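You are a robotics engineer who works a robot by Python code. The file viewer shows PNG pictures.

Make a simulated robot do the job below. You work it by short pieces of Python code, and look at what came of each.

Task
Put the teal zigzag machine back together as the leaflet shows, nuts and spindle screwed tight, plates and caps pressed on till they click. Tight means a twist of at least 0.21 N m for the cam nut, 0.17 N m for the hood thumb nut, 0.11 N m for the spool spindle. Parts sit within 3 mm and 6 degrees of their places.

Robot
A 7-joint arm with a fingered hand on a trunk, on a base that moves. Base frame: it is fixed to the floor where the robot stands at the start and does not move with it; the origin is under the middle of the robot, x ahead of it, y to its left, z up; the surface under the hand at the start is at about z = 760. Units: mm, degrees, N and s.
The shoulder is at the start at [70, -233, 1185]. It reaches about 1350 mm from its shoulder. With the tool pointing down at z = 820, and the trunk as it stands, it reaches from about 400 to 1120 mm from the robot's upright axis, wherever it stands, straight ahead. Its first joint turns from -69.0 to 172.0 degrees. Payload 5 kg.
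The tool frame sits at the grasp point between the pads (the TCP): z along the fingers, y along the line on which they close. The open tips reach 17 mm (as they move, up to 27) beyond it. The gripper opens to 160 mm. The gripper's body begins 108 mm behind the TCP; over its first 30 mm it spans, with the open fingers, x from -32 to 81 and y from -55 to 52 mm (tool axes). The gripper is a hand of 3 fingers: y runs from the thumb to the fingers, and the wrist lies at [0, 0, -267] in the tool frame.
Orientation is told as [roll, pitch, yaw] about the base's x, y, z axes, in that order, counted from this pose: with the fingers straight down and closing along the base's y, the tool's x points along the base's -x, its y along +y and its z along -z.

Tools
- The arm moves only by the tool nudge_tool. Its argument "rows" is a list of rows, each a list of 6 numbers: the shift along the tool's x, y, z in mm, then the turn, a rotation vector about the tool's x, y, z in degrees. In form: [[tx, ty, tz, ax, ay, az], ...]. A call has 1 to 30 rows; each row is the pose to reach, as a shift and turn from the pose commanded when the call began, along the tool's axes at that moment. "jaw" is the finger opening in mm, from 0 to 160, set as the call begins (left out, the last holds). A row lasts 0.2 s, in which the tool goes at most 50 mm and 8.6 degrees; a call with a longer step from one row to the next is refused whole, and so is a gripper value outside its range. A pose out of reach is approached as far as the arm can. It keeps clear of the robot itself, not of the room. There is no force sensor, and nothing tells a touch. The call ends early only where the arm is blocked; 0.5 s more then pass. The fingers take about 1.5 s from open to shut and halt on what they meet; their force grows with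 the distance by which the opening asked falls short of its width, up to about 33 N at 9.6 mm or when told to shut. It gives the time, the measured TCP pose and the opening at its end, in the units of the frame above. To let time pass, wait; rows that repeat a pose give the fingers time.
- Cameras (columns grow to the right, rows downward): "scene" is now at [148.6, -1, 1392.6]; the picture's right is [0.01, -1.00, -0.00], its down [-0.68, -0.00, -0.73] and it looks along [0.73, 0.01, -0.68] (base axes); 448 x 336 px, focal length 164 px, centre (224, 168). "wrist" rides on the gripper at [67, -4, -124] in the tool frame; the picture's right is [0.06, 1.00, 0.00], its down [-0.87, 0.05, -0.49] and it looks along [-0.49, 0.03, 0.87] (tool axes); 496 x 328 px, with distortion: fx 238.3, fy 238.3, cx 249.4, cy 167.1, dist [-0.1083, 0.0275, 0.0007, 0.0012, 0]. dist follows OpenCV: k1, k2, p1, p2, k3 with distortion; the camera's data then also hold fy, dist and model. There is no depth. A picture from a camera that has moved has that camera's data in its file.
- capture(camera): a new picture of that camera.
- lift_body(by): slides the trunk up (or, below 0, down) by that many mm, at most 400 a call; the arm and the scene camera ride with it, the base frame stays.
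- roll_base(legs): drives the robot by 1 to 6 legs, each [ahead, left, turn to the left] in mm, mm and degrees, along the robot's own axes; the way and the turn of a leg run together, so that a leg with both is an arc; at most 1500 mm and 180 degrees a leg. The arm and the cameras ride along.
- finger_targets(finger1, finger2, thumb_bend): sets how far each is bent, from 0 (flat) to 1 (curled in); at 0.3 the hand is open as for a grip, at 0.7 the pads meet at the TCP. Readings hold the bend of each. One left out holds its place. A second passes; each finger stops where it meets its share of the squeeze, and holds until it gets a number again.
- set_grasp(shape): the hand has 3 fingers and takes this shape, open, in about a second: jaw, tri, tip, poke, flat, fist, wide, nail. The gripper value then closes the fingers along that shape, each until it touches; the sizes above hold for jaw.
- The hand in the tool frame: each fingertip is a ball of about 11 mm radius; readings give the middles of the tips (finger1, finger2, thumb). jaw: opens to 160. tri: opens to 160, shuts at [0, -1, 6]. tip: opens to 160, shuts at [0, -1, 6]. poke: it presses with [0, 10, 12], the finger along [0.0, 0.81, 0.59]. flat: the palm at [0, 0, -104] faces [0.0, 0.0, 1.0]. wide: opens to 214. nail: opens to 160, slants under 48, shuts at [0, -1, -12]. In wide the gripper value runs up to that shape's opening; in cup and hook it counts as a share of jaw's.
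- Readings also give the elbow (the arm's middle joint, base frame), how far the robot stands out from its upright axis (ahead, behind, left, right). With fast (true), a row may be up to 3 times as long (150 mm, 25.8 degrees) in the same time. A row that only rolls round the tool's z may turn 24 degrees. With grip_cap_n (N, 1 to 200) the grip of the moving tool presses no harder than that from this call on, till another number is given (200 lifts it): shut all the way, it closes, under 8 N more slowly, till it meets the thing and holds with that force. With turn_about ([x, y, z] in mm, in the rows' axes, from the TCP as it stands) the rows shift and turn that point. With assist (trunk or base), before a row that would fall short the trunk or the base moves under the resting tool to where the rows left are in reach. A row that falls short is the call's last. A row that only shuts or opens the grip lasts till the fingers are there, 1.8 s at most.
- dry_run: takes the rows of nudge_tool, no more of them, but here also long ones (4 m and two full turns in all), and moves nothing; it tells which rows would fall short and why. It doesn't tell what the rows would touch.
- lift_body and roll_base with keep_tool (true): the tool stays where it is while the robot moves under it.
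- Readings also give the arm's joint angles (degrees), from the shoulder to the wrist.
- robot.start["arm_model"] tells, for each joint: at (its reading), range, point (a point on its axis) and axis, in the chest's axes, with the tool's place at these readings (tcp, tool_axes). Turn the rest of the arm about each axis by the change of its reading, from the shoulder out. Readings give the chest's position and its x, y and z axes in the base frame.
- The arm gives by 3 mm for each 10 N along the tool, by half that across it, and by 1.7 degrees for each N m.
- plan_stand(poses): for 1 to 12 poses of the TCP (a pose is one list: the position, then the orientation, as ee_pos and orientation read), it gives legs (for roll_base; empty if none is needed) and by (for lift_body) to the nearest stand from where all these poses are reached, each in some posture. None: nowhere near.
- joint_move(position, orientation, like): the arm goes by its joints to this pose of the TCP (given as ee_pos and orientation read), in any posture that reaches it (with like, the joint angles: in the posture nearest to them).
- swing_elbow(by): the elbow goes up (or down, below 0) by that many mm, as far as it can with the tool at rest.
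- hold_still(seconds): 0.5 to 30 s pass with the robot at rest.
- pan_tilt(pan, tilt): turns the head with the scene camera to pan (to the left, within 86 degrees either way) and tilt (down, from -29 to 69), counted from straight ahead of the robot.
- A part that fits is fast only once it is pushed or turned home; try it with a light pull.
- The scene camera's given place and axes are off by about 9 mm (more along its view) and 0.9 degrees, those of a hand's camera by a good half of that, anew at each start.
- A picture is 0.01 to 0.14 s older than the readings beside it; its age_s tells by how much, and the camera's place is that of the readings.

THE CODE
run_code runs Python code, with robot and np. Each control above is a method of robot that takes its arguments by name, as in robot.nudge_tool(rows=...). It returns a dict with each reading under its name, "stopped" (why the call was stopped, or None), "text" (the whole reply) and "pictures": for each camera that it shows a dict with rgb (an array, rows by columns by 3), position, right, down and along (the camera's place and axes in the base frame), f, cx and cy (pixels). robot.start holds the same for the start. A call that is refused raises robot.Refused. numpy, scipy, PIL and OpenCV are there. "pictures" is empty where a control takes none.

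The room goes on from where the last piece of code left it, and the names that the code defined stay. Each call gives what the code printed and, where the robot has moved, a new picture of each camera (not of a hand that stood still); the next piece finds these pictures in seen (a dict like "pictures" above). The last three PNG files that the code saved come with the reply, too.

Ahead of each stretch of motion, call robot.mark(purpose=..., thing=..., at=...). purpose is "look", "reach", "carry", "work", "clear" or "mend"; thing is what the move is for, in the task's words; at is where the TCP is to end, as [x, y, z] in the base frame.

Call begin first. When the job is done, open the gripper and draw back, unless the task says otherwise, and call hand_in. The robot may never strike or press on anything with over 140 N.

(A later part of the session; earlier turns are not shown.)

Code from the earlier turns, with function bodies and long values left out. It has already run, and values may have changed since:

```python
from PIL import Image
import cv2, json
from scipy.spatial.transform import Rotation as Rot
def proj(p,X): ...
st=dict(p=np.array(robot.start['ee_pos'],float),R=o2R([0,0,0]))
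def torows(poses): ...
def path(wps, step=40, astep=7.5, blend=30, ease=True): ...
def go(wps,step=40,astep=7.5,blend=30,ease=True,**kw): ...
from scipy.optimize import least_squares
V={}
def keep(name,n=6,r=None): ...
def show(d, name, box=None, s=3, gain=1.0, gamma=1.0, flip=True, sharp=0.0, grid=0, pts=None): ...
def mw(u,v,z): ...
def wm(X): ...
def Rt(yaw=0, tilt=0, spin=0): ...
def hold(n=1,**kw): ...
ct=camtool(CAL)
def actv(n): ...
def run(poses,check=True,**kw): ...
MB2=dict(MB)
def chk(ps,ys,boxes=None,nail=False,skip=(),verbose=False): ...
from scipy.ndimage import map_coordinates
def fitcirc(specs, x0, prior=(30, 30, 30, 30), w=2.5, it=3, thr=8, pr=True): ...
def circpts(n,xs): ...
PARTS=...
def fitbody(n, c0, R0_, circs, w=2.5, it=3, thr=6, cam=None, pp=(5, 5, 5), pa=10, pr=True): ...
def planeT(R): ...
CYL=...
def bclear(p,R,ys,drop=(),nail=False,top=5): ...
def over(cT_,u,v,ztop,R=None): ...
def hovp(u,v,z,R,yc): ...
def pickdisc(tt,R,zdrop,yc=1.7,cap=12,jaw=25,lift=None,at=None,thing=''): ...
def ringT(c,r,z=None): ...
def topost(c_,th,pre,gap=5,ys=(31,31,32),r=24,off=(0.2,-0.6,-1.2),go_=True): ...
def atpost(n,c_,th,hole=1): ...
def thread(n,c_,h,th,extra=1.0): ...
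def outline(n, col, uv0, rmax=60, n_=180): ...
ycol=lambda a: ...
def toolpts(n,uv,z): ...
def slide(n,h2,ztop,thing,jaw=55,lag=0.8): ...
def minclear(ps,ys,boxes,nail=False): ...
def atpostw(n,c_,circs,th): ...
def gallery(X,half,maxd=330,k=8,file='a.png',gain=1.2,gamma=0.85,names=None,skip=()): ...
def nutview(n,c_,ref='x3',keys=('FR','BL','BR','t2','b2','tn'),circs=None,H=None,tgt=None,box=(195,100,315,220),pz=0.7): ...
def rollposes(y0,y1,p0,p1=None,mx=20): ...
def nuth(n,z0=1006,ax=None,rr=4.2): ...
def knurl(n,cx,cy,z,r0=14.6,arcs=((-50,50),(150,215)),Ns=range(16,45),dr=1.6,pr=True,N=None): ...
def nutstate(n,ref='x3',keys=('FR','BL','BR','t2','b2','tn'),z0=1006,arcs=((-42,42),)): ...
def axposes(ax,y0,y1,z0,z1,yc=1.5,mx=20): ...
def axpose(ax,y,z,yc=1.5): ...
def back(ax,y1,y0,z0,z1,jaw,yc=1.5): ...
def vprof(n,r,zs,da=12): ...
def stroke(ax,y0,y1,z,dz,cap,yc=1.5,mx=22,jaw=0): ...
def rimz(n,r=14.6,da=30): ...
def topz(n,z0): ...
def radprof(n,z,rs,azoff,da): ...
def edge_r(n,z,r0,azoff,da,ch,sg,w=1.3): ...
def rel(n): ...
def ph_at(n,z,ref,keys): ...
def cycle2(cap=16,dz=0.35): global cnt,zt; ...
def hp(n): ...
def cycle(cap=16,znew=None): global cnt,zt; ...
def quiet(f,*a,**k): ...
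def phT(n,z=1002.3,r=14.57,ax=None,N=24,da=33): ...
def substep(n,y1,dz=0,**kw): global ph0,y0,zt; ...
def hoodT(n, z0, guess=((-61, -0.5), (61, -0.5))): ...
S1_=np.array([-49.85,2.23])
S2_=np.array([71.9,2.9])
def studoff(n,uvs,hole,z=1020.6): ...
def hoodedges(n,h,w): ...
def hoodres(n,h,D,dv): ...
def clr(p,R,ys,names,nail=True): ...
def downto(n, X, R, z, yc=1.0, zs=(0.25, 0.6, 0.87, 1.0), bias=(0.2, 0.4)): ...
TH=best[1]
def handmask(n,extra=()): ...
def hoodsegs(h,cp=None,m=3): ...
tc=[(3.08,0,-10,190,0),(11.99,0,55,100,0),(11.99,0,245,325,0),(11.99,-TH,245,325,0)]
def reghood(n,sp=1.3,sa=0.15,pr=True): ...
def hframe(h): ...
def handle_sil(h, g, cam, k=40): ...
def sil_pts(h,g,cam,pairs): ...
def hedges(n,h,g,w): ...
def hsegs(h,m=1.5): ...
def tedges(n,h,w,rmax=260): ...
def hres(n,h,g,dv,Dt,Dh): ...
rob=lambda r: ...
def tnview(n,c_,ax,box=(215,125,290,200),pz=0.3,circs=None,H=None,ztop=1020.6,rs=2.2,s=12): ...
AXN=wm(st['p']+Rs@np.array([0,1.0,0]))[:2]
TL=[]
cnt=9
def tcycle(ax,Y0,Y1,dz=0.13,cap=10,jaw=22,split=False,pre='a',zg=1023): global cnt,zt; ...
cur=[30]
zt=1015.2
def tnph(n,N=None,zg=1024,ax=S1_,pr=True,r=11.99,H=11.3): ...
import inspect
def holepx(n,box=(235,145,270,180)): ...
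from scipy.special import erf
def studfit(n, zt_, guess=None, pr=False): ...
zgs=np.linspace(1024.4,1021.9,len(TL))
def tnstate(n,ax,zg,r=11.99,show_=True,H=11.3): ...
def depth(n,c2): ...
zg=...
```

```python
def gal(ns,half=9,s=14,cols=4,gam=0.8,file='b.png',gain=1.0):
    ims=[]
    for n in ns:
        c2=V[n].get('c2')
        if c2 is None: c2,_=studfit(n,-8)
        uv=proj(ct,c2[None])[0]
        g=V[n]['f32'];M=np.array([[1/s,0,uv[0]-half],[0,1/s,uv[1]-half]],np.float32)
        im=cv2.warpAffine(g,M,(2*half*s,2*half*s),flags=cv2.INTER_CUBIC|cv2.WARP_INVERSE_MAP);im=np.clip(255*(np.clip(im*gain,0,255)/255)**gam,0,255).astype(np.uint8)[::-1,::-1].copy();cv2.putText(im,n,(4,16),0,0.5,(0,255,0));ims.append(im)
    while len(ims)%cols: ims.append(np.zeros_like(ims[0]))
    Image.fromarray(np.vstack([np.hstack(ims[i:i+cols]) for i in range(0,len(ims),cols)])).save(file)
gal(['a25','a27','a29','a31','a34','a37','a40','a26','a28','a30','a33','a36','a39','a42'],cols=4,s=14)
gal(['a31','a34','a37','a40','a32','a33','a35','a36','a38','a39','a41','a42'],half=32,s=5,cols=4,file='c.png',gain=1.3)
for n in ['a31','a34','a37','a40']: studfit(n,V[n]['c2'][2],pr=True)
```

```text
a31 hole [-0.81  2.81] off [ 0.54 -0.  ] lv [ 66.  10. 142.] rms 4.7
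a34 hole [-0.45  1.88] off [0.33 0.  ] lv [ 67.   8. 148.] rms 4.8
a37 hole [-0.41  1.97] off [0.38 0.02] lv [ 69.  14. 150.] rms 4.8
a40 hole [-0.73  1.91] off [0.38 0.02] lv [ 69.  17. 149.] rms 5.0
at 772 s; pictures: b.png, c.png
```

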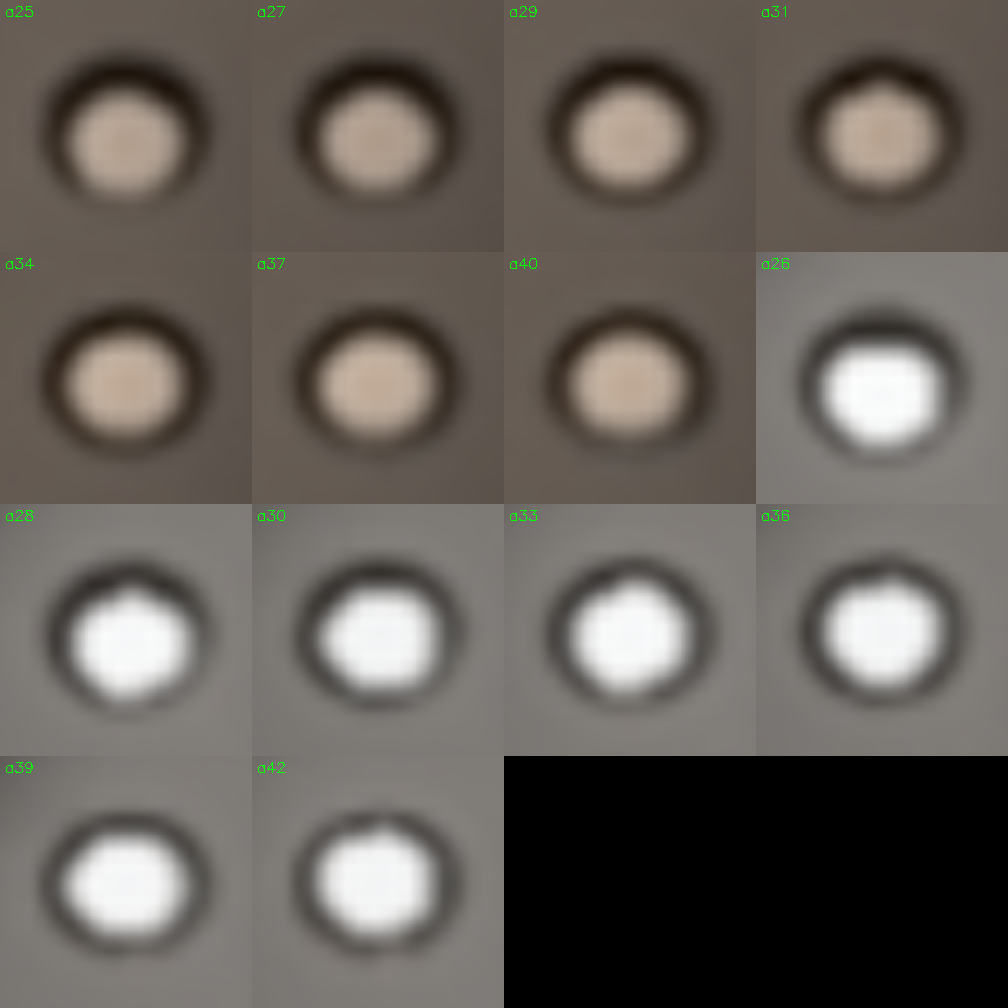

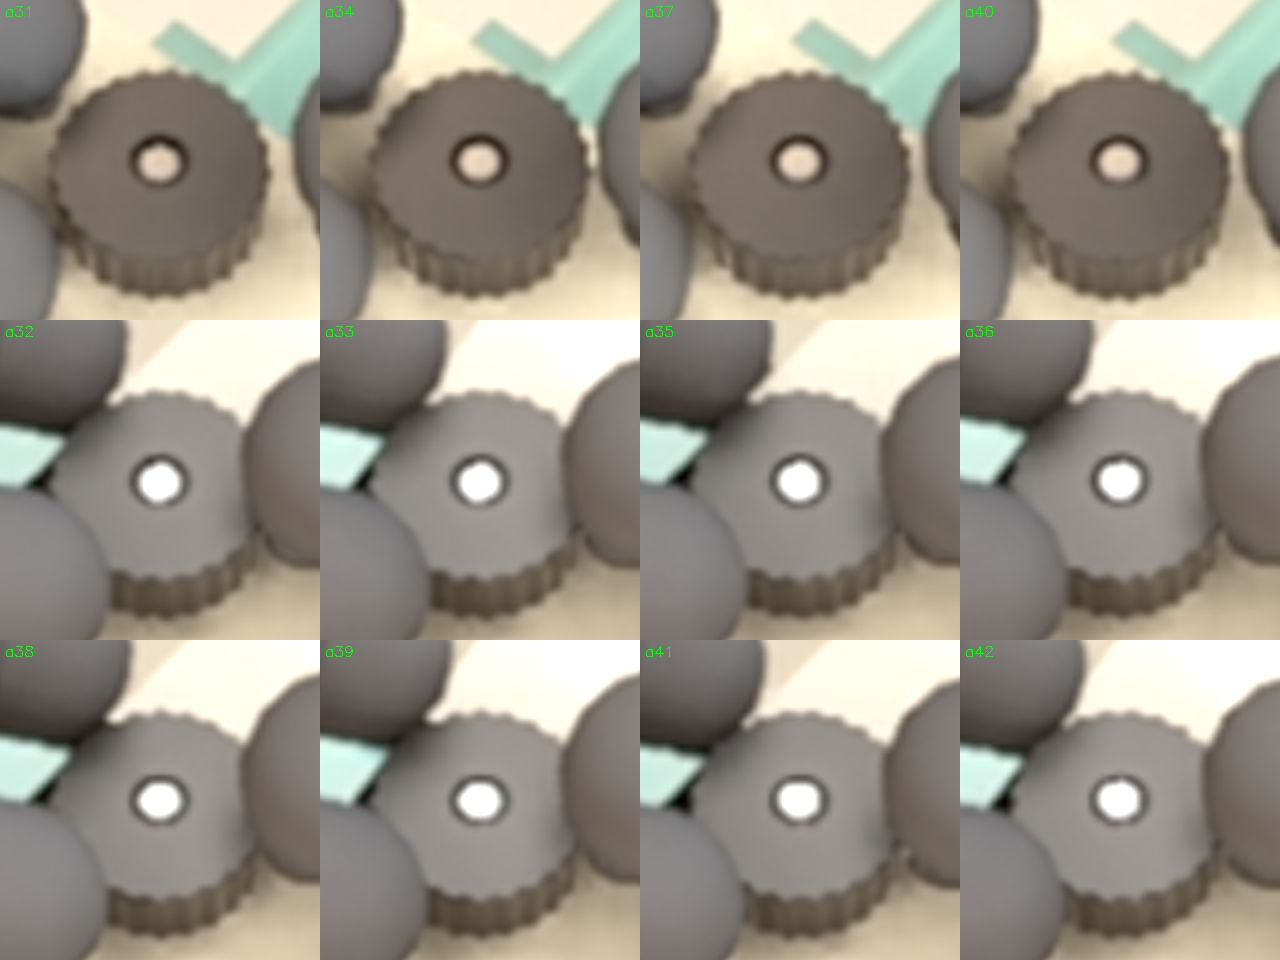

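```python
zg=1020.7
for i in range(2):
    dp,fol,ze,c3=tcycle(S1_,128,30,cap=14,zg=zg,dz=0.03,split=True)
    print('off at end',V['a%d'%(cnt-1)]['off'])
    if not 5.5<fol<10.5: break
print(zt,zg)
gal(['a%d'%k for k in range(cnt-9,cnt)],half=32,s=5,cols=3,file='c.png',gain=1.3)
```

```text
a43 t 777.3 depth 0.30 c [-1.   2.1 -7.7] ph 4.7 -> 2.6 lost 5.9 fol 1.4 | end [-1.8  7.4 -6.5] zerr 0.5 yawerr 0.3 [[15.0, 6.7, -14.5], [-15.3, 19.7, -10.0], [0.7, -17.3, -13.8]]
off at end -0.08298425642857231
1013.61 1020.7
at 777 s; pictures: scene, wrist, a.png, c.png
```

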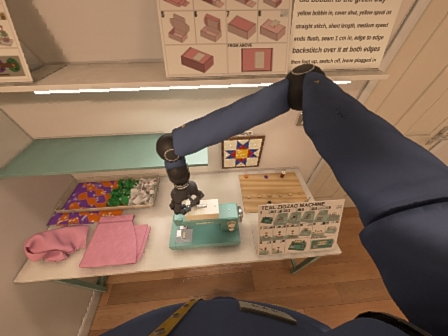

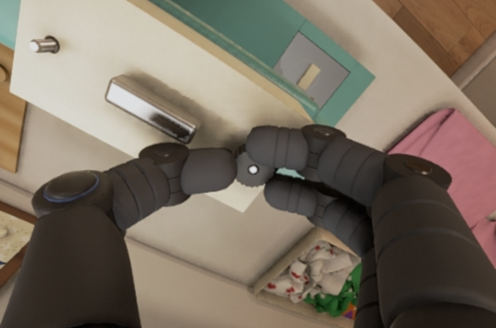

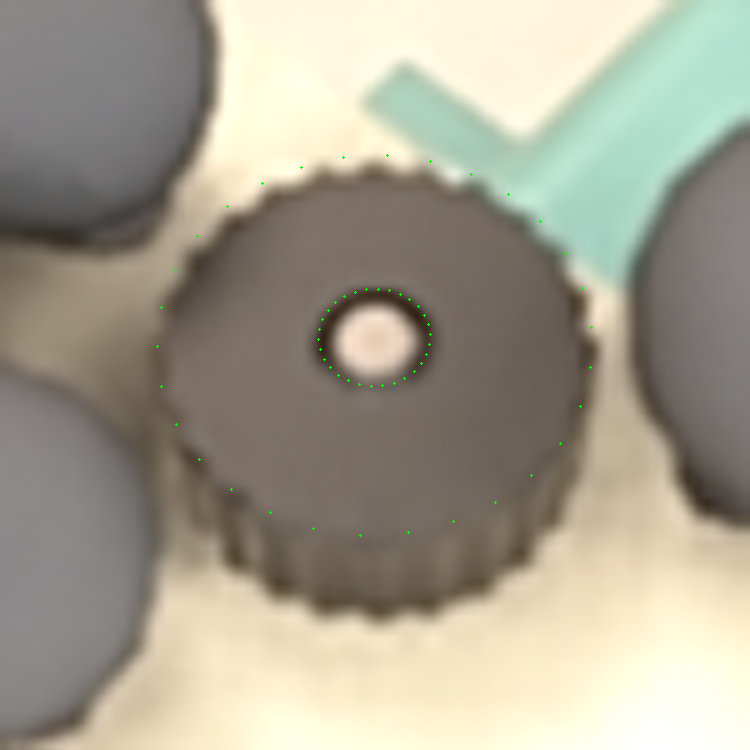

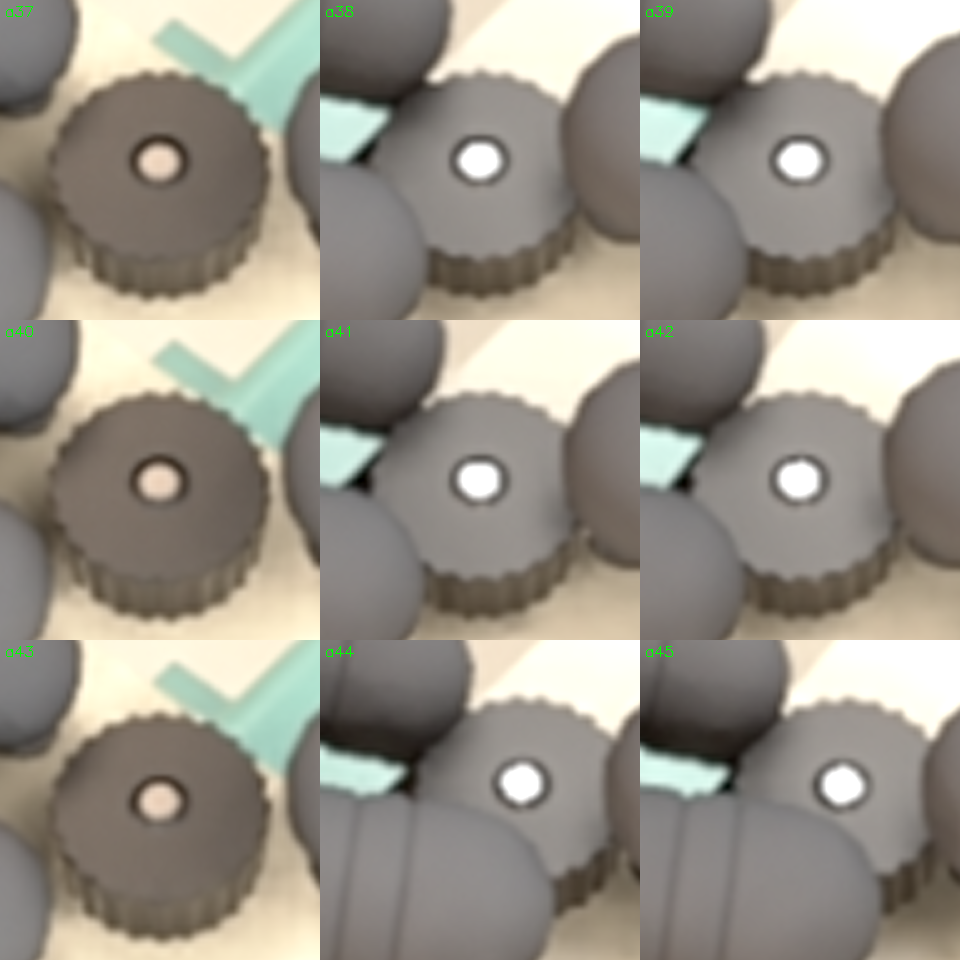

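```python
def studfit(n,zt_,guess=None,pr=False):
    g=V[n]['f32'].mean(2)
    xs=np.arange(-12,12.01,0.25);X,Y=np.meshgrid(xs,xs+2,indexing='ij');uv=proj(ct,np.c_[X.ravel(),Y.ravel(),np.full(X.size,zt_)])
    I=map_coordinates(g,uv[:,::-1].T,order=3).reshape(X.shape).astype(np.float32)
    rr=np.hypot(*np.mgrid[-20:21,-20:21])*0.25
    def F(T): T=T*1.0;return cv2.filter2D(I,-1,(T/T.sum()).astype(np.float32))
    out=F((rr<5)*(rr>3.8));sd=np.sqrt(np.maximum(cv2.filter2D(I*I,-1,(((rr<5)*(rr>3.8))/((rr<5)*(rr>3.8)).sum()).astype(np.float32))-out**2,0))
    k=(out-F((rr<3.1)*(rr>2.4))+0.3*(F(rr<1.8)-out)-1.5*sd)
    k[:20]=-999;k[-20:]=-999;k[:,:20]=-999;k[:,-20:]=-999
    i,j=np.unravel_index(np.argmax(k),k.shape);c0=np.array([X[i,j],Y[i,j]]) if guess is None else np.array(guess,float)
    m=np.hypot(X-c0[0],Y-c0[1])<4.8;x_,y_,I_=X[m],Y[m],I[m]
    S=lambda d,s:0.5*(1+erf(d/s/np.sqrt(2)))
    def mod(p):
        h=S(3.08-np.hypot(x_-p[0],y_-p[1]),0.36);s=S(2.25-np.hypot(x_-p[0]-p[2],y_-p[1]-p[3]),0.36)
        face=p[4]+p[7]*(x_-c0[0])+p[8]*(y_-c0[1])
        return face*(1-h)+h*(p[5]+(p[6]-p[5])*s)
    f=np.median(I_);s=least_squares(lambda p:mod(p)-I_,[c0[0],c0[1],0.5,0,f,10,I_.max(),0,0]);p=s.x
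    if pr: print(n,'hole',p[:2].round(2),'off',p[2:4].round(2),'lv',p[4:7].round(0),'rms %.1f'%np.sqrt(np.mean(s.fun**2)))
    return np.array([p[0],p[1],zt_]),p[2]
def redo(n,zg,arcs=((-35,48),),H=11.3,r=11.99):
    p,R=actv(n);zt_=0.5*(wm(p)[2]+V[n]['meas'][0][2])-zg;c2,off=studfit(n,zt_,pr=True);V[n]['c2']=c2
    g=wm(p+R@c2);ph=knurl(n,g[0],g[1],g[2]-H,r0=r,arcs=arcs,N=24,pr=False)%15
    ph2=knurl(n,g[0],g[1],g[2],r0=r,arcs=((150,215),),N=24,pr=False)%15
    pc,Rc=V[n]['cmd'];pm,Rm=V[n]['meas']
    print('   ph %.1f far %.1f'%(ph,ph2),'cam-dev',(Rc.T@(p-pc)).round(1),'meas-dev',(Rc.T@(pm-pc)).round(1),'rot',Rot.from_matrix(Rc.T@R).as_rotvec(degrees=True).round(2),Rot.from_matrix(Rc.T@Rm).as_rotvec(degrees=True).round(2),V[n]['tips'].tolist())
for n in ['a11','a13','a26','a38','a39','a41','a42','a43','a44','a45']: redo(n,1020.7)
```

```text
a11 hole [-1.4   2.21] off [ 1.92 -0.2 ] lv [66. 12. 97.] rms 5.1
   ph 1.8 far 0.9 cam-dev [ 1.7 -1.6  0.5] meas-dev [ 0.7 -1.9  0.6] rot [ 0.05  0.15 -0.13] [-0.1  0.1 -0.1] [[15.4, 22.0, -10.8], [-15.4, 20.3, -12.2], [0.2, -23.0, -13.0]]
a13 hole [-1.51  2.32] off [ 1.71 -0.17] lv [ 65.  11. 111.] rms 6.8
   ph 3.9 far 2.6 cam-dev [ 1.7 -1.5  1.5] meas-dev [ 0.6 -1.6 -0.2] rot [-0.04  0.17  0.03] [-0.   0.2  0.1] [[15.4, 21.3, -12.5], [-15.6, 21.2, -10.7], [0.2, -23.4, -13.0]]
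a26 hole [-1.63  2.02] off [ 0.85 -0.08] lv [103.  39. 243.] rms 8.2
   ph 7.9 far 7.9 cam-dev [-0.7 -1.  -0.6] meas-dev [-0.6 -0.6  0.5] rot [-0.16  0.05  0.13] [-0.1 -0.   0.1] [[15.0, 15.3, -11.8], [-14.5, 15.9, -13.1], [0.4, -19.2, -14.5]]
a38 hole [-0.25  2.37] off [ 0.16 -0.07] lv [ 98.  32. 232.] rms 7.4
   ph 3.2 far 2.4 cam-dev [-0.8 -1.7 -0.8] meas-dev [-0.9 -0.4 -0. ] rot [ 0.12 -0.26  0.57] [ 0.1 -0.3  0.5] [[15.6, 17.7, -11.0], [-15.3, 15.4, -12.0], [-0.5, -18.7, -12.7]]
a39 hole [-0.08  2.3 ] off [ 0.19 -0.07] lv [101.  39. 234.] rms 7.0
   ph 11.0 far 9.9 cam-dev [ 0.7 -0.5 -0.2] meas-dev [-0.9 -0.2 -0. ] rot [ 0.12 -0.1   0.48] [ 0.1 -0.2  0.6] [[15.4, 16.0, -10.3], [-15.3, 15.4, -12.0], [-0.5, -18.7, -12.7]]
a41 hole [-0.95  2.42] off [0.1  0.03] lv [ 97.  40. 231.] rms 8.0
   ph 11.2 far 11.1 cam-dev [ 1.7 -1.6 -0.7] meas-dev [-0.  -1.6 -0.6] rot [0.16 0.   0.39] [0.1 0.  0.3] [[15.4, 17.4, -11.2], [-14.4, 16.9, -10.6], [0.4, -19.7, -13.3]]
a42 hole [-0.7   2.38] off [0.06 0.05] lv [101.  44. 234.] rms 7.3
   ph 4.5 far 3.8 cam-dev [-0.4 -1.6  0.1] meas-dev [-0.2 -1.5 -0.5] rot [0.08 0.01 0.42] [-0.   0.1  0.4] [[15.4, 17.4, -11.2], [-14.4, 16.9, -10.6], [0.4, -19.7, -13.3]]
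a43 hole [-0.97  2.14] off [ 0.31 -0.02] lv [ 69.  22. 148.] rms 5.8
   ph 4.7 far 4.6 cam-dev [ 0.4 -0.4  0.6] meas-dev [ 0.1 -1.7  0.5] rot [ 0.02 -0.01 -0.23] [ 0.   0.  -0.3] [[15.3, 21.5, -11.3], [-14.9, 21.0, -12.1], [-0.3, -24.0, -13.3]]
a44 hole [-3.57  2.98] off [-0.2   0.14] lv [ 98.  43. 237.] rms 9.3
   ph 8.7 far 7.6 cam-dev [ 2.1 -1.5  0.4] meas-dev [ 2.4 -1.2 -1. ] rot [ 0.13  0.27 -0.  ] [0.2 0.3 0.1] [[15.4, 7.9, -13.7], [-15.3, 19.7, -10.0], [0.7, -17.3, -13.8]]
a45 hole [-3.74  2.97] off [-0.13 -0.25] lv [ 99.  49. 238.] rms 8.9
   ph 9.0 far 6.8 cam-dev [ 2.4 -2.2 -0.8] meas-dev [ 3.5 -2.2 -0.5] rot [-0.03  0.01 -0.24] [-0.1  0.  -0.3] [[15.0, 6.7, -14.5], [-15.3, 19.7, -10.0], [0.7, -17.3, -13.8]]
at 777 s; pictures: none, as the robot has not moved
```

```python
quiet(back,AXN,30,80,zt,zt,22,1.5)
n='a%d'%cnt;cnt+=1;keep(n);V[n]['dv']=np.zeros(6);redo(n,1020.7)
quiet(stroke,AXN,80,62,zt,0,27,1.5)
n='a%d'%cnt;cnt+=1;keep(n);V[n]['dv']=np.zeros(6);redo(n,1020.7)
quiet(run,[axpose(AXN,54.5,zt,1.5)])
n='a%d'%cnt;cnt+=1;keep(n);V[n]['dv']=np.zeros(6);redo(n,1020.7);cur[0]=54.5
gal(['a%d'%k for k in range(cnt-3,cnt)],half=32,s=6,cols=3,file='c.png',gain=1.3)
```

```text
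a46 hole [-0.79  3.05] off [ 0.31 -0.13] lv [ 65.  20. 133.] rms 6.0
   ph 8.5 far 6.7 cam-dev [ 1.2 -2.2  0.8] meas-dev [-0.4 -2.8  1.7] rot [-0.22  0.06  0.05] [-0.2 -0.   0.1] [[15.1, 21.7, -11.9], [-14.6, 22.1, -11.5], [0.3, -23.1, -13.1]]
a47 hole [-0.33  3.04] off [ 0.01 -0.12] lv [ 77.  22. 209.] rms 6.8
   ph 8.4 far 8.1 cam-dev [-1.5 -1.7  0.4] meas-dev [-0.3 -1.1  1.5] rot [-0.01 -0.19 -0.07] [-0.  -0.1 -0. ] [[15.5, 16.0, -10.5], [-16.0, 17.3, -10.3], [0.4, -18.3, -15.0]]
a48 hole [-0.73  3.08] off [-0.02 -0.14] lv [ 84.  31. 226.] rms 7.7
   ph 3.7 far 2.9 cam-dev [ 0.2 -2.1  0.7] meas-dev [ 0.8 -1.4  0.7] rot [-0.05 -0.14 -0.06] [-0.1 -0.1 -0.2] [[15.5, 16.0, -10.5], [-16.0, 17.3, -10.3], [0.4, -18.3, -15.0]]
at 781 s; pictures: scene, wrist, c.png
```

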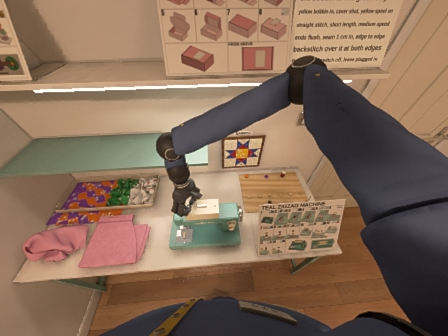

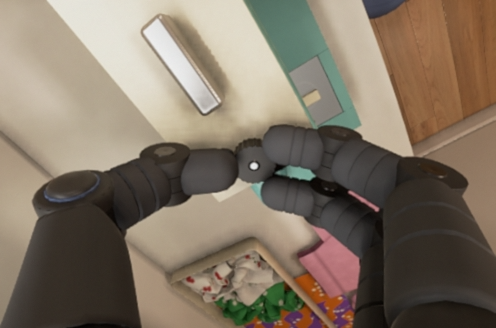

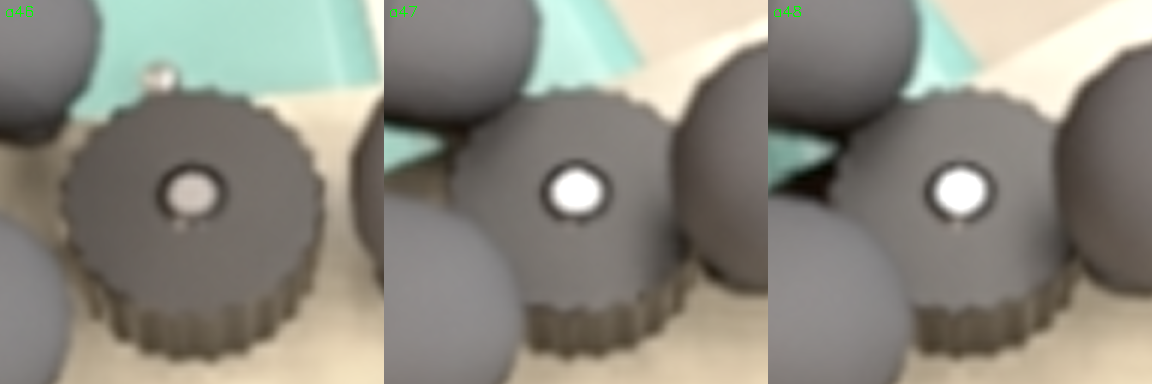

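```python
for Y in (47,39.5):
    quiet(run,[axpose(AXN,Y,zt,1.5)]);cur[0]=Y
    n='a%d'%cnt;cnt+=1;keep(n);V[n]['dv']=np.zeros(6);redo(n,1020.7)
gal(['a%d'%k for k in range(cnt-3,cnt)],half=32,s=6,cols=3,file='c.png',gain=1.3)
```

```text
a49 hole [-0.82  3.17] off [-0.07 -0.17] lv [ 91.  35. 232.] rms 8.1
   ph 13.7 far 12.3 cam-dev [ 0.5 -1.7  0.4] meas-dev [ 0.9 -1.5  0.6] rot [-0.07  0.18 -0.3 ] [-0.1  0.2 -0.3] [[15.5, 16.0, -10.5], [-14.4, 18.4, -10.4], [0.4, -18.3, -15.0]]
a50 hole [-1.27  3.08] off [-0.04 -0.11] lv [ 99.  38. 238.] rms 8.2
   ph 11.2 far 10.0 cam-dev [ 1.8 -0.7  0.9] meas-dev [ 0.2 -2.8  0.1] rot [ 0.08  0.26 -0.42] [ 0.   0.1 -0.4] [[14.5, 15.1, -11.7], [-14.4, 18.4, -10.4], [-0.5, -17.8, -14.2]]
at 783 s; pictures: scene, wrist, c.png
```

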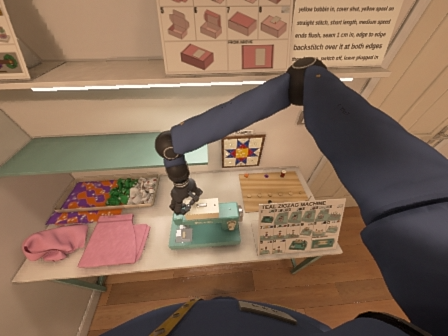

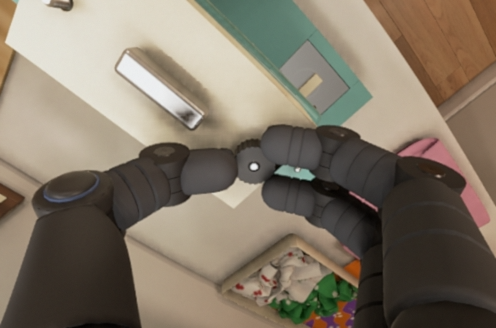

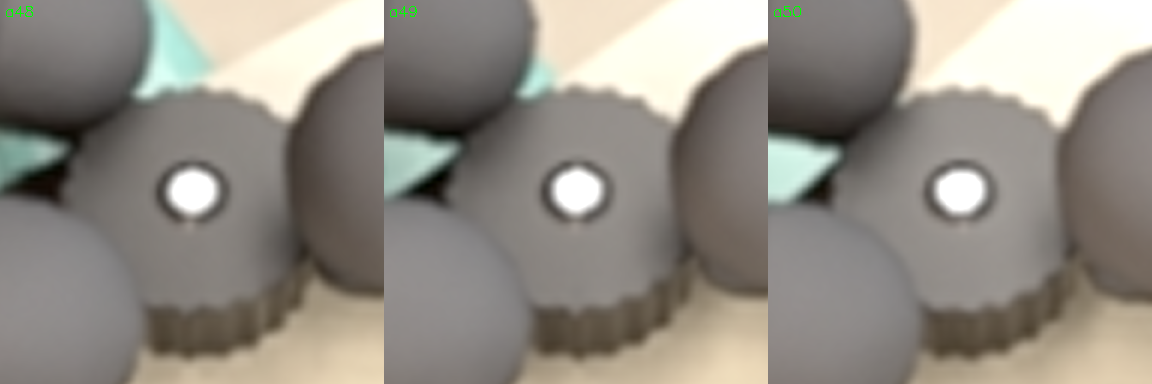

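```python
for Y in (32,):
    quiet(run,[axpose(AXN,Y,zt,1.5)]);cur[0]=Y
    n='a%d'%cnt;cnt+=1;keep(n);V[n]['dv']=np.zeros(6);redo(n,1020.7)
gal(['a%d'%k for k in range(cnt-3,cnt)],half=32,s=6,cols=3,file='c.png',gain=1.3)
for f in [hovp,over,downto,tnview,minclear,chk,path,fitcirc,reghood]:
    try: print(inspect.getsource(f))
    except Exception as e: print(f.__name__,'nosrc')
print(PARTS.keys(),CYL,MB2)
```

```text
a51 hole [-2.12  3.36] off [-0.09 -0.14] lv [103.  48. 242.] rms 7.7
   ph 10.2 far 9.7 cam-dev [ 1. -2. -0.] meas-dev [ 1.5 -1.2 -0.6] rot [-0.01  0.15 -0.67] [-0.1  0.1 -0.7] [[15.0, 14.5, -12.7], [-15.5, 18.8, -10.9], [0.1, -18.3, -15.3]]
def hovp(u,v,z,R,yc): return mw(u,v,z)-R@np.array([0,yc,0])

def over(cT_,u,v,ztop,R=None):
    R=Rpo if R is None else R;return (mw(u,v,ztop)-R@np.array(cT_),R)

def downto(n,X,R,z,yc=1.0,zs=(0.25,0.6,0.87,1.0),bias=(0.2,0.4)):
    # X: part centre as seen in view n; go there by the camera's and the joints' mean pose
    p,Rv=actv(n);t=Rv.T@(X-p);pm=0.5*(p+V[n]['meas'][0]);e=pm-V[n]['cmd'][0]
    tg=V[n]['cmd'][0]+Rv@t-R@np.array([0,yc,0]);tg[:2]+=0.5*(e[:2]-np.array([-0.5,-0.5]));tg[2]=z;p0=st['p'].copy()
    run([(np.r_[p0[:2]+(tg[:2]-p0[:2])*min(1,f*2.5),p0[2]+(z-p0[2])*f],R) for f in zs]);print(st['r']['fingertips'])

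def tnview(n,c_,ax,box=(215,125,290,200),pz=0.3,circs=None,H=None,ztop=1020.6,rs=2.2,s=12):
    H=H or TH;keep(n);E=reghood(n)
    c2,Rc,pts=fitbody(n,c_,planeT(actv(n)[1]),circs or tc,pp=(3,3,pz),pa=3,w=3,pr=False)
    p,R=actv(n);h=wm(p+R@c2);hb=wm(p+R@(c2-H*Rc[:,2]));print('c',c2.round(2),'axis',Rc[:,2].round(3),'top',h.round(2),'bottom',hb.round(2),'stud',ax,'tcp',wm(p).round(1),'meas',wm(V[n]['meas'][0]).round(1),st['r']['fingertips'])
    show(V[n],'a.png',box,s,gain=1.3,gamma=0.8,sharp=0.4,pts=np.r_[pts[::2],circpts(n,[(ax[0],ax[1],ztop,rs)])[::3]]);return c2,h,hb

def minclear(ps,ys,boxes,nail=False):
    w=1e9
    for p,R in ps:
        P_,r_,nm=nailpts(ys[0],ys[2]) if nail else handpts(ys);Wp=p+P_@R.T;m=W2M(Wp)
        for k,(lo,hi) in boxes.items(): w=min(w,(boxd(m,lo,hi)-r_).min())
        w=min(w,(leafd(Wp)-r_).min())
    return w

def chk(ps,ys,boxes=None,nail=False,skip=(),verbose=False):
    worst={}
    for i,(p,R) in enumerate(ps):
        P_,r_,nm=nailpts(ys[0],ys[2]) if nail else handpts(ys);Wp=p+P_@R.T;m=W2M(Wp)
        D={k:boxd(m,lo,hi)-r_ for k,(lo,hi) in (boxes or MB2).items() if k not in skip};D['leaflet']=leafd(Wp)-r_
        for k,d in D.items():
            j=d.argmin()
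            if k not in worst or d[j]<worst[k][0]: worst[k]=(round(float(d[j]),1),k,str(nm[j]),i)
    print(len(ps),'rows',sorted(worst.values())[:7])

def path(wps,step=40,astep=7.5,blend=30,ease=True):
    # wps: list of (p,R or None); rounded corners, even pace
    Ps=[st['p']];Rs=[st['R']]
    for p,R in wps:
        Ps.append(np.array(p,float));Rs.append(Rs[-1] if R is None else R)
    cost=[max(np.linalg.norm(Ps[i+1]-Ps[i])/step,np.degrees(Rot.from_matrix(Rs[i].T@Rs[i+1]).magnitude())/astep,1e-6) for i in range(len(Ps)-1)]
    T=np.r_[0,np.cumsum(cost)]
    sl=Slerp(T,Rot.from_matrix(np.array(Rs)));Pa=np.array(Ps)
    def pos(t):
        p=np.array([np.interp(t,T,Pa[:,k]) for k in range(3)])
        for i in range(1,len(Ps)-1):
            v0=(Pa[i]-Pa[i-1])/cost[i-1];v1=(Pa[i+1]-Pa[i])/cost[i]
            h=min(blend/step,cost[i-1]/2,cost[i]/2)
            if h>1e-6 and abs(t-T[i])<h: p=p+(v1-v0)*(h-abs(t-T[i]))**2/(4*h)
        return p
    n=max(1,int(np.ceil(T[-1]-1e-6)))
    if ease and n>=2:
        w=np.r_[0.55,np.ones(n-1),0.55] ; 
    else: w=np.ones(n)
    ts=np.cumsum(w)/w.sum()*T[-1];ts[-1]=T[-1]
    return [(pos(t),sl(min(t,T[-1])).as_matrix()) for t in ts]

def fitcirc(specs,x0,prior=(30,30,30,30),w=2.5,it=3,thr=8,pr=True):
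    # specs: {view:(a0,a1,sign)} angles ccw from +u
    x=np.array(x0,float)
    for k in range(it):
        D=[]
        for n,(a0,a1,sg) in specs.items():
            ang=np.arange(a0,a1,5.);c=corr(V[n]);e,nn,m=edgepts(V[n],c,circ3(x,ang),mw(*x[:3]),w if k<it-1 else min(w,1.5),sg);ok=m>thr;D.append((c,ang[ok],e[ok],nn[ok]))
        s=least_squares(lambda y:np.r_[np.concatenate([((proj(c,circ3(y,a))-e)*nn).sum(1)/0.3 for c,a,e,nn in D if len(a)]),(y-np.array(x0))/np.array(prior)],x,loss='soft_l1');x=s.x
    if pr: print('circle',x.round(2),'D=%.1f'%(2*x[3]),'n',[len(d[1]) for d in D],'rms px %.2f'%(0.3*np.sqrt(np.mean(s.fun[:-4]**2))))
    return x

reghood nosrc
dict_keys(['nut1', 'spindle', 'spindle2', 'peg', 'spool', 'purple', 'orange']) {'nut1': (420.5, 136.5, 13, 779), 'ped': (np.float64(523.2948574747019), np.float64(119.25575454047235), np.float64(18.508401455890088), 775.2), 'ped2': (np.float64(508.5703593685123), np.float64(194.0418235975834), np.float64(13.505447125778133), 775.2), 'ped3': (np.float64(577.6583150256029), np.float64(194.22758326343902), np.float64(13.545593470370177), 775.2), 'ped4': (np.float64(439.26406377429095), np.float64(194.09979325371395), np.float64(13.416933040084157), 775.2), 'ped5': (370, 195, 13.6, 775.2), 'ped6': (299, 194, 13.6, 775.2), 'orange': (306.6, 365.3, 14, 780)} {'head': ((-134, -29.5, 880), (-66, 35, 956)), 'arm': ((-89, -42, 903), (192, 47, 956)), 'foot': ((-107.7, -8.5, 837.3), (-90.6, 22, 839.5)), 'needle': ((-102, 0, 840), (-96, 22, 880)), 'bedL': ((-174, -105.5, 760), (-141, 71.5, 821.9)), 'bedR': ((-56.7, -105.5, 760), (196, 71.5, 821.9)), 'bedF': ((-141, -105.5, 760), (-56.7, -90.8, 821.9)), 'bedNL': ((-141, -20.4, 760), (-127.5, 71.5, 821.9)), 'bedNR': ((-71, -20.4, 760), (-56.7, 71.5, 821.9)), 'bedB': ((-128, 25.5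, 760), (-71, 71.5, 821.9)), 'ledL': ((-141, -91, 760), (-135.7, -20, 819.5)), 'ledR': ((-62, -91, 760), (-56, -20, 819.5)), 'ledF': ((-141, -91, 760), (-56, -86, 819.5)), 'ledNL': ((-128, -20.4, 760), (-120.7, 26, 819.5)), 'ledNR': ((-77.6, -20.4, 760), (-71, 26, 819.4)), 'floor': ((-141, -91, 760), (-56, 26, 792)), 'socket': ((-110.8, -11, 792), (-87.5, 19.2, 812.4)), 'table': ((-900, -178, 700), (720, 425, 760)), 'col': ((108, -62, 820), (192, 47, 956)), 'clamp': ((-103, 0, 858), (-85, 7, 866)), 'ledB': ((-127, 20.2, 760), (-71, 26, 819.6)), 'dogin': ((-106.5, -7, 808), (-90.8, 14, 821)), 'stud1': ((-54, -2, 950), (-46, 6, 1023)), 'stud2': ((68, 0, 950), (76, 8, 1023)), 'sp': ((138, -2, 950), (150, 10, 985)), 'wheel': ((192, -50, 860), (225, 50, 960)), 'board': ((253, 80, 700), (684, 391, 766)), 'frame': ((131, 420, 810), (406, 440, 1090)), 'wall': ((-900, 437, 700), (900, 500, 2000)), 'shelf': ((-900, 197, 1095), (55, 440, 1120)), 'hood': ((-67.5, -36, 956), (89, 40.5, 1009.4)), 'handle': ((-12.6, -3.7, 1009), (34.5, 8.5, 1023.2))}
at 783 s; pictures: scene, wrist, c.png
```

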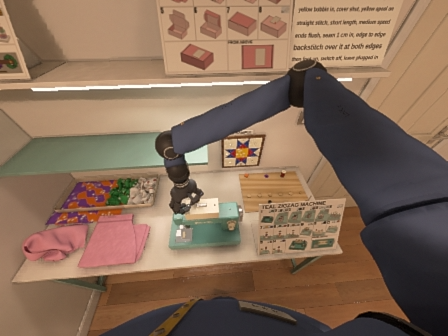

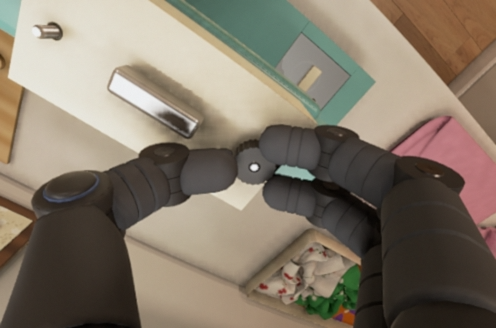

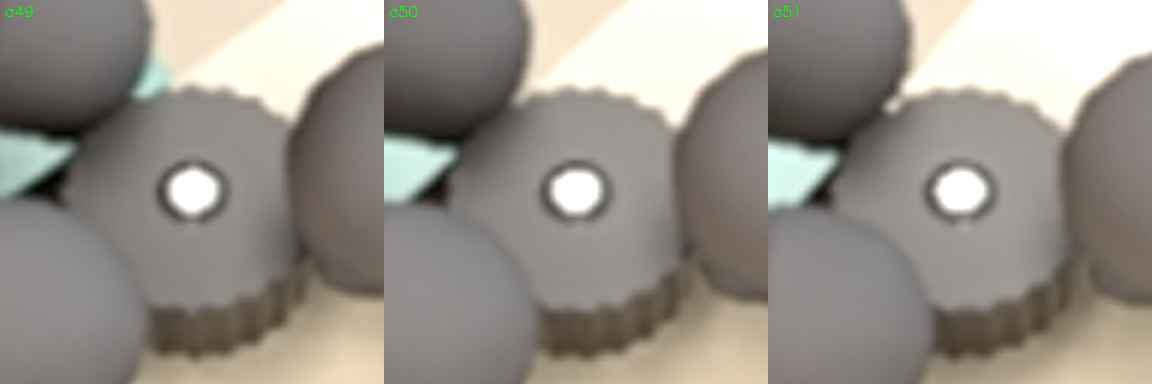

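```python
MB2['nutL']=((-62,-10,1009),(-38,14,1021.5));MB2.pop('stud1',None)
R=Rt(150,0)
hv=hovp(420.3,137.3,768,R,1.0)+[0,0,38]
p0=st['p'].copy()
wps=[(p0+[0,0,32],st['R']),(mw(100,45,1066),Rt(62,0)),(mw(320,140,1035),Rt(115,0)),(hv+[0,0,60],R),(hv,R)]
ps=path(wps,step=44,astep=8,blend=25)
ysn=(29,29,-29)
chk(ps[:2],(22,22,-23),nail=True,skip=('nutL',));chk(ps[2:],ysn,nail=True)
print(robot.dry_run(rows=torows(ps))['text'][:300]);print([wm(p).round(0).tolist() for p,_ in ps])
print(PARTS)
for y in (165,158,152,146,60,52,46,40):
    chk([axpose(S2_,y,1013.6,1.0)],(22,22,-23),nail=True,boxes={k:MB2[k] for k in ('handle','hood')})
```

```text
2 rows [(18.6, 'handle', 'th0', 0), (27.6, 'hood', 'th0', 0), (61.1, 'stud2', 'th1', 1), (81.0, 'arm', 'th0', 0), (82.8, 'head', 'f20', 0), (127.1, 'shelf', 'th2', 1), (130.0, 'col', 'th1', 1)]
16 rows [(34.4, 'handle', 'f20', 0), (40.3, 'board', 'th0', 15), (41.0, 'stud2', 'f10', 1), (43.8, 'nutL', 'f21', 0), (46.3, 'table', 'th0', 15), (46.4, 'hood', 'th0', 0), (75.6, 'leaflet', 'f11', 6)]
every row is in reach
fingertips at the last pose, as now bent (base frame): [[761.0, -82.0, 819.0], [731.0, -79.0, 818.0], [755.0, -47.0, 821.0]]
[[-47.0, 3.0, 1037.0], [-16.0, 11.0, 1050.0], [23.0, 23.0, 1055.0], [62.0, 34.0, 1061.0], [100.0, 46.0, 1065.0], [134.0, 60.0, 1061.0], [167.0, 74.0, 1057.0], [199.0, 88.0, 1052.0], [232.0, 102.0, 1047.0], [265.0, 116.0, 1043.0], [298.0, 131.0, 1038.0], [327.0, 139.0, 1022.0], [349.0, 139.0, 985.0], [371.0, 139.0, 948.0], [394.0, 138.0, 910.0], [414.0, 138.0, 872.0], [419.0, 138.0, 830.0], [419.0, 138.0, 806.0]]
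{'nut1': ((408, 124, 766), (434, 150, 779)), 'spindle': ((644, 106, 766), (670, 132, 783)), 'spindle2': ((653, 115, 766), (661, 123, 853)), 'peg': ((636, 183, 766), (655, 202, 776)), 'spool': ((553, 332, 760), (582, 360, 821)), 'purple': ((447, 346, 760), (461, 360, 781)), 'orange': ((293, 353, 760), (321, 381, 780))}
1 rows [(-4.1, 'handle', 'th0', 0), (4.5, 'hood', 'th0', 0), (136.9, 'leaflet', 'f12', 0)]
1 rows [(-1.0, 'handle', 'th0', 0), (4.5, 'hood', 'th0', 0), (136.9, 'leaflet', 'f12', 0)]
1 rows [(2.0, 'handle', 'th0', 0), (4.5, 'hood', 'th0', 0), (138.1, 'leaflet', 'f12', 0)]
1 rows [(4.5, 'hood', 'th0', 0), (5.2, 'handle', 'th0', 0), (140.4, 'leaflet', 'f12', 0)]
1 rows [(4.5, 'handle', 'f20', 0), (4.5, 'hood', 'th0', 0), (165.9, 'leaflet', 'cam', 0)]
1 rows [(1.3, 'handle', 'f20', 0), (4.5, 'hood', 'th0', 0), (168.6, 'leaflet', 'cam', 0)]
1 rows [(-1.1, 'handle', 'f20', 0), (4.5, 'hood', 'th0', 0), (167.4, 'leaflet', 'th2', 0)]
1 rows [(-2.8, 'handle', 'f20', 0), (4.5, 'hood', 'th0', 0), (160.9, 'leaflet', 'th2', 0)]
at 783 s; pictures: scene, wrist
```

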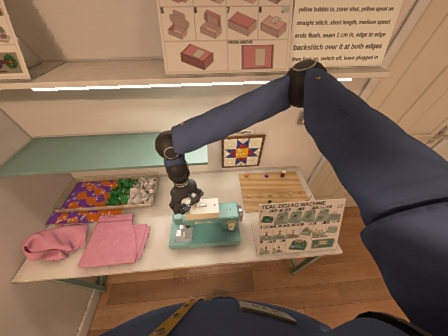

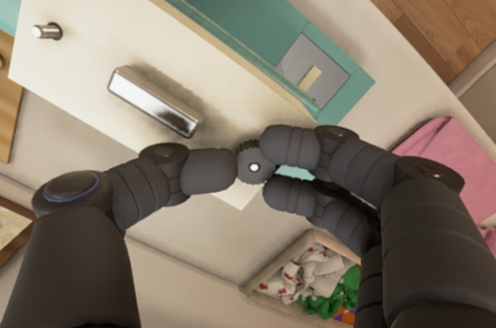

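```python
robot.mark(purpose='clear',thing='hood thumb nut',at=list(map(float,p0+[0,0,24])))
run([(p0,st['R']),(p0+[0,0,6],st['R']),(p0+[0,0,22],st['R'])],jaw=22)
robot.mark(purpose='reach',thing='second hood thumb nut',at=list(map(float,hv)))
wps=[(p0+[0,0,36],st['R']),(mw(100,45,1066),Rt(62,0)),(mw(320,140,1035),Rt(115,0)),(hv+[0,0,60],R),(hv,R)]
go(wps,step=44,astep=8,blend=25,jaw=35,grip_cap_n=8)
keep('b0');V['b0']['dv']=np.zeros(6)
print(st['r']['fingertips'])
show(V['b0'],'a.png',(200,90,300,190),8,gain=1.3,gamma=0.8,sharp=0.4,pts=circpts('b0',[(420.3,137.3,778.5,3.08),(420.3,137.3,778.5,12)])[::3])
```

```text
t=785.0 pos=[504.8, 357.7, 1036.3] ori=[0.1, 0.2, 46.2] w=22.4 stop=None err [2.06 2.09 0.69] [-0.08  0.21 -0.1 ]
t=789.7 pos=[750.5, -62.2, 805.9] ori=[0.1, -0.2, 164.0] w=32.5 stop=None err [ 0.93  1.87 -0.1 ] [-0.04  0.22 -0.3 ]
[[15.5, 28.1, -11.7], [-15.1, 27.7, -11.6], [-0.5, -29.6, -13.4]]
at 790 s; pictures: scene, wrist, a.png
```

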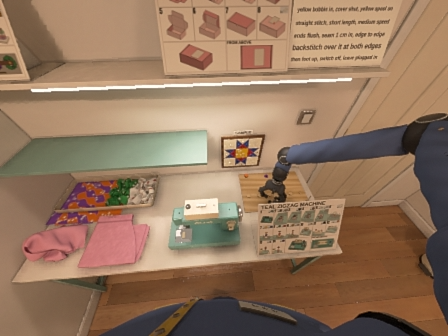

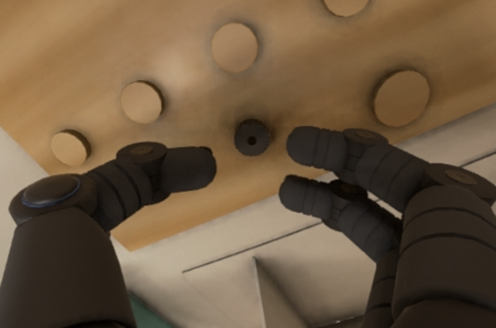

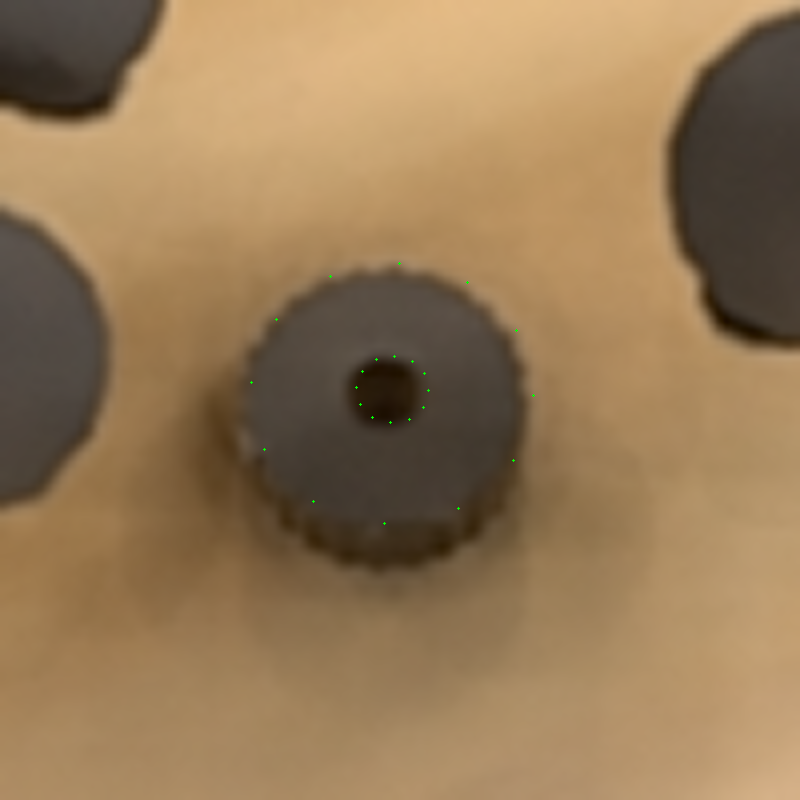

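```python
xh=fitcirc({'b0':(0,360,0)},[420.3,137.3,778.5,3.08],prior=(3,3,0.01,0.3),w=2.0,thr=4);print(xh)
print(bclear(hovp(xh[0],xh[1],768.5,R,1.0),R,ysn,drop=('nut1',),nail=True))
assert np.hypot(xh[0]-420.3,xh[1]-137.3)<2.5
downto('b0',mw(*xh[:3]),R,768.5)
hold(2,jaw=0,grip_cap_n=8);print(st['r']['fingertips'])
robot.mark(purpose='carry',thing='second hood thumb nut',at=list(map(float,mw(S2_[0],S2_[1],1016))))
p0=st['p'].copy();run([(p0+[0,0,z],R) for z in (4,11,20)]);print(st['r']['fingertips'])
keep('b1');V['b1']['dv']=np.zeros(6)
cN,Rc,pts=fitbody('b1',np.array([0,1.5,-9.]),planeT(R),tc,pp=(3,3,1.5),pa=3,w=3)
show(V['b1'],'a.png',(215,125,290,200),10,gain=1.5,gamma=0.8,sharp=0.4,pts=pts[::2])
```

```text
circle [421.11 137.21 778.5    3.14] D=6.3 n [72] rms px 0.15
[421.11 137.21 778.5    3.14]
[(8.3, 'ped5', 'th1'), (21.3, 'ped', 'f11'), (35.8, 'ped4', 'th0'), (51.1, 'ped6', 'th1'), (54.5, 'ped2', 'f11')]
t=790.8 pos=[750.1, -63.8, 770.1] ori=[0.1, -0.2, 164.0] w=32.5 stop=None err [0.84 0.48 1.6 ] [-0.04  0.22 -0.3 ]
[[15.5, 28.1, -11.7], [-15.1, 27.7, -11.6], [-0.5, -29.6, -13.4]]
t=792.8 pos=[750.0, -63.7, 770.4] ori=[0.1, -0.2, 164.0] w=12.1 stop=None err [0.74 0.58 1.9 ] [-0.04  0.22 -0.3 ]
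[[14.8, 15.7, -11.3], [-15.1, 15.5, -12.3], [-0.1, -19.7, -14.1]]
t=793.8 pos=[750.1, -64.3, 789.5] ori=[0.0, -0.2, 164.0] w=11.9 stop=None err [ 0.84 -0.02  1.  ] [ 0.05  0.19 -0.3 ]
[[14.8, 15.7, -11.3], [-15.1, 15.5, -12.3], [-0.1, -19.7, -14.1]]
b1 d [-0.27  0.35  0.34 -0.46  1.59] n [20, 12, 10, 18] res [-0.13, 0.2, -0.25, -0.01] c [-0.35  1.77 -9.34] axis [-0.01 -0.03 -1.  ]
at 794 s; pictures: scene, wrist, a.png
```

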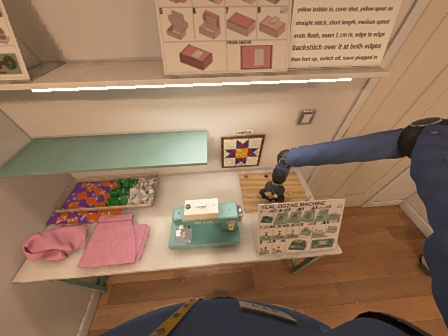

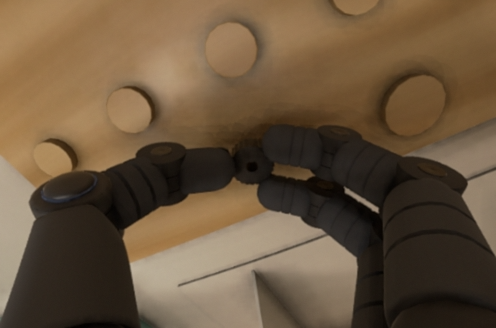

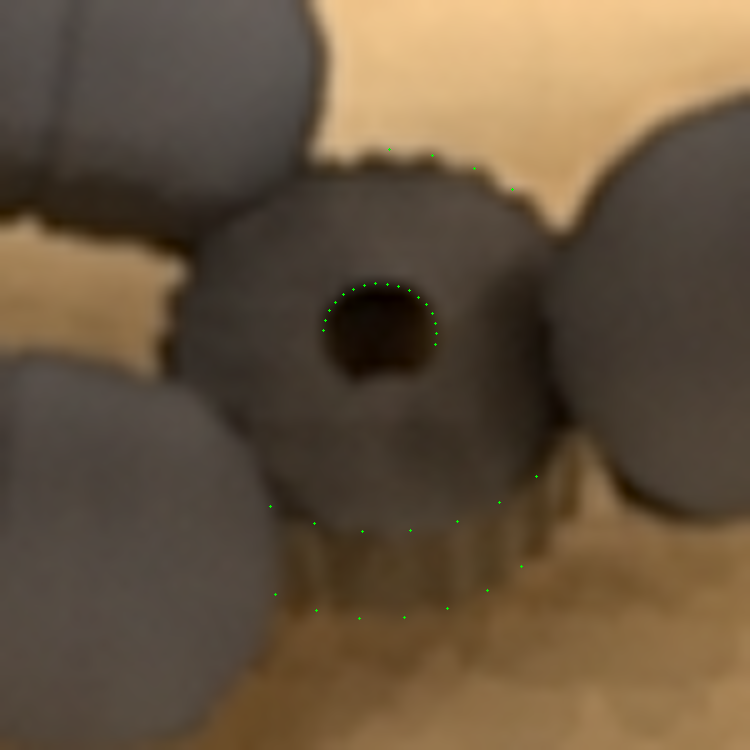

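```python
PARTS.pop('nut1');CYL.pop('nut1')
cb=cN+np.array([0.1,0.15,TH])
hv,_=over(cb,S2_[0]+0.2,S2_[1]-0.5,1020.6+2.8,R)
p0=st['p'].copy()
wps=[(p0+[0,0,50],R),(mw(320,140,1030),R),(mw(130,35,1052),R),(hv+[0,0,18],R),(hv,R)]
ps=path(wps,step=38,blend=25);chk(ps[:-1],(16,16,-19),nail=True);chk(ps[-1:],(16,16,-19),nail=True)
assert minclear(ps[:-2],(16,16,-19),MB2,nail=True)>10
run(ps)
c2,h,hb=tnview('b2',cN,S2_)
```

```text
15 rows [(22.6, 'stud2', 'th0', 14), (27.4, 'handle', 'th0', 14), (33.9, 'hood', 'th0', 14), (43.6, 'board', 'th0', 0), (49.6, 'table', 'th0', 0), (68.1, 'sp', 'f20', 12), (72.4, 'nutL', 'th1', 14)]
1 rows [(9.0, 'stud2', 'th0', 0), (10.9, 'handle', 'th0', 0), (16.5, 'hood', 'th0', 0), (53.7, 'sp', 'f11', 0), (61.4, 'nutL', 'th1', 0), (69.9, 'arm', 'th0', 0), (73.2, 'col', 'f10', 0)]
t=797.5 pos=[535.6, 242.3, 1025.2] ori=[0.1, -0.2, 164.0] w=11.6 stop=None err [ 2.27  1.46 -0.36] [-0.04  0.22 -0.3 ]
b2 dv [-2.51  1.33 -0.86 -0.05  0.02 -0.02] n [40, 38, 3, 6] res [-0.02, -0.05, -0.1, -0.08]
c [-0.51  1.51 -8.84] axis [-0.01 -0.06 -1.  ] top [  70.28    4.89 1032.92] bottom [  70.99    4.63 1021.45] stud [71.9  2.9] tcp [  69.2    6.1 1024.1] meas [  69.7    6.1 1025.2] [[14.8, 15.7, -11.3], [-15.1, 15.5, -12.3], [0.4, -20.2, -12.1]]
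at 797 s; pictures: scene, wrist, a.png
```

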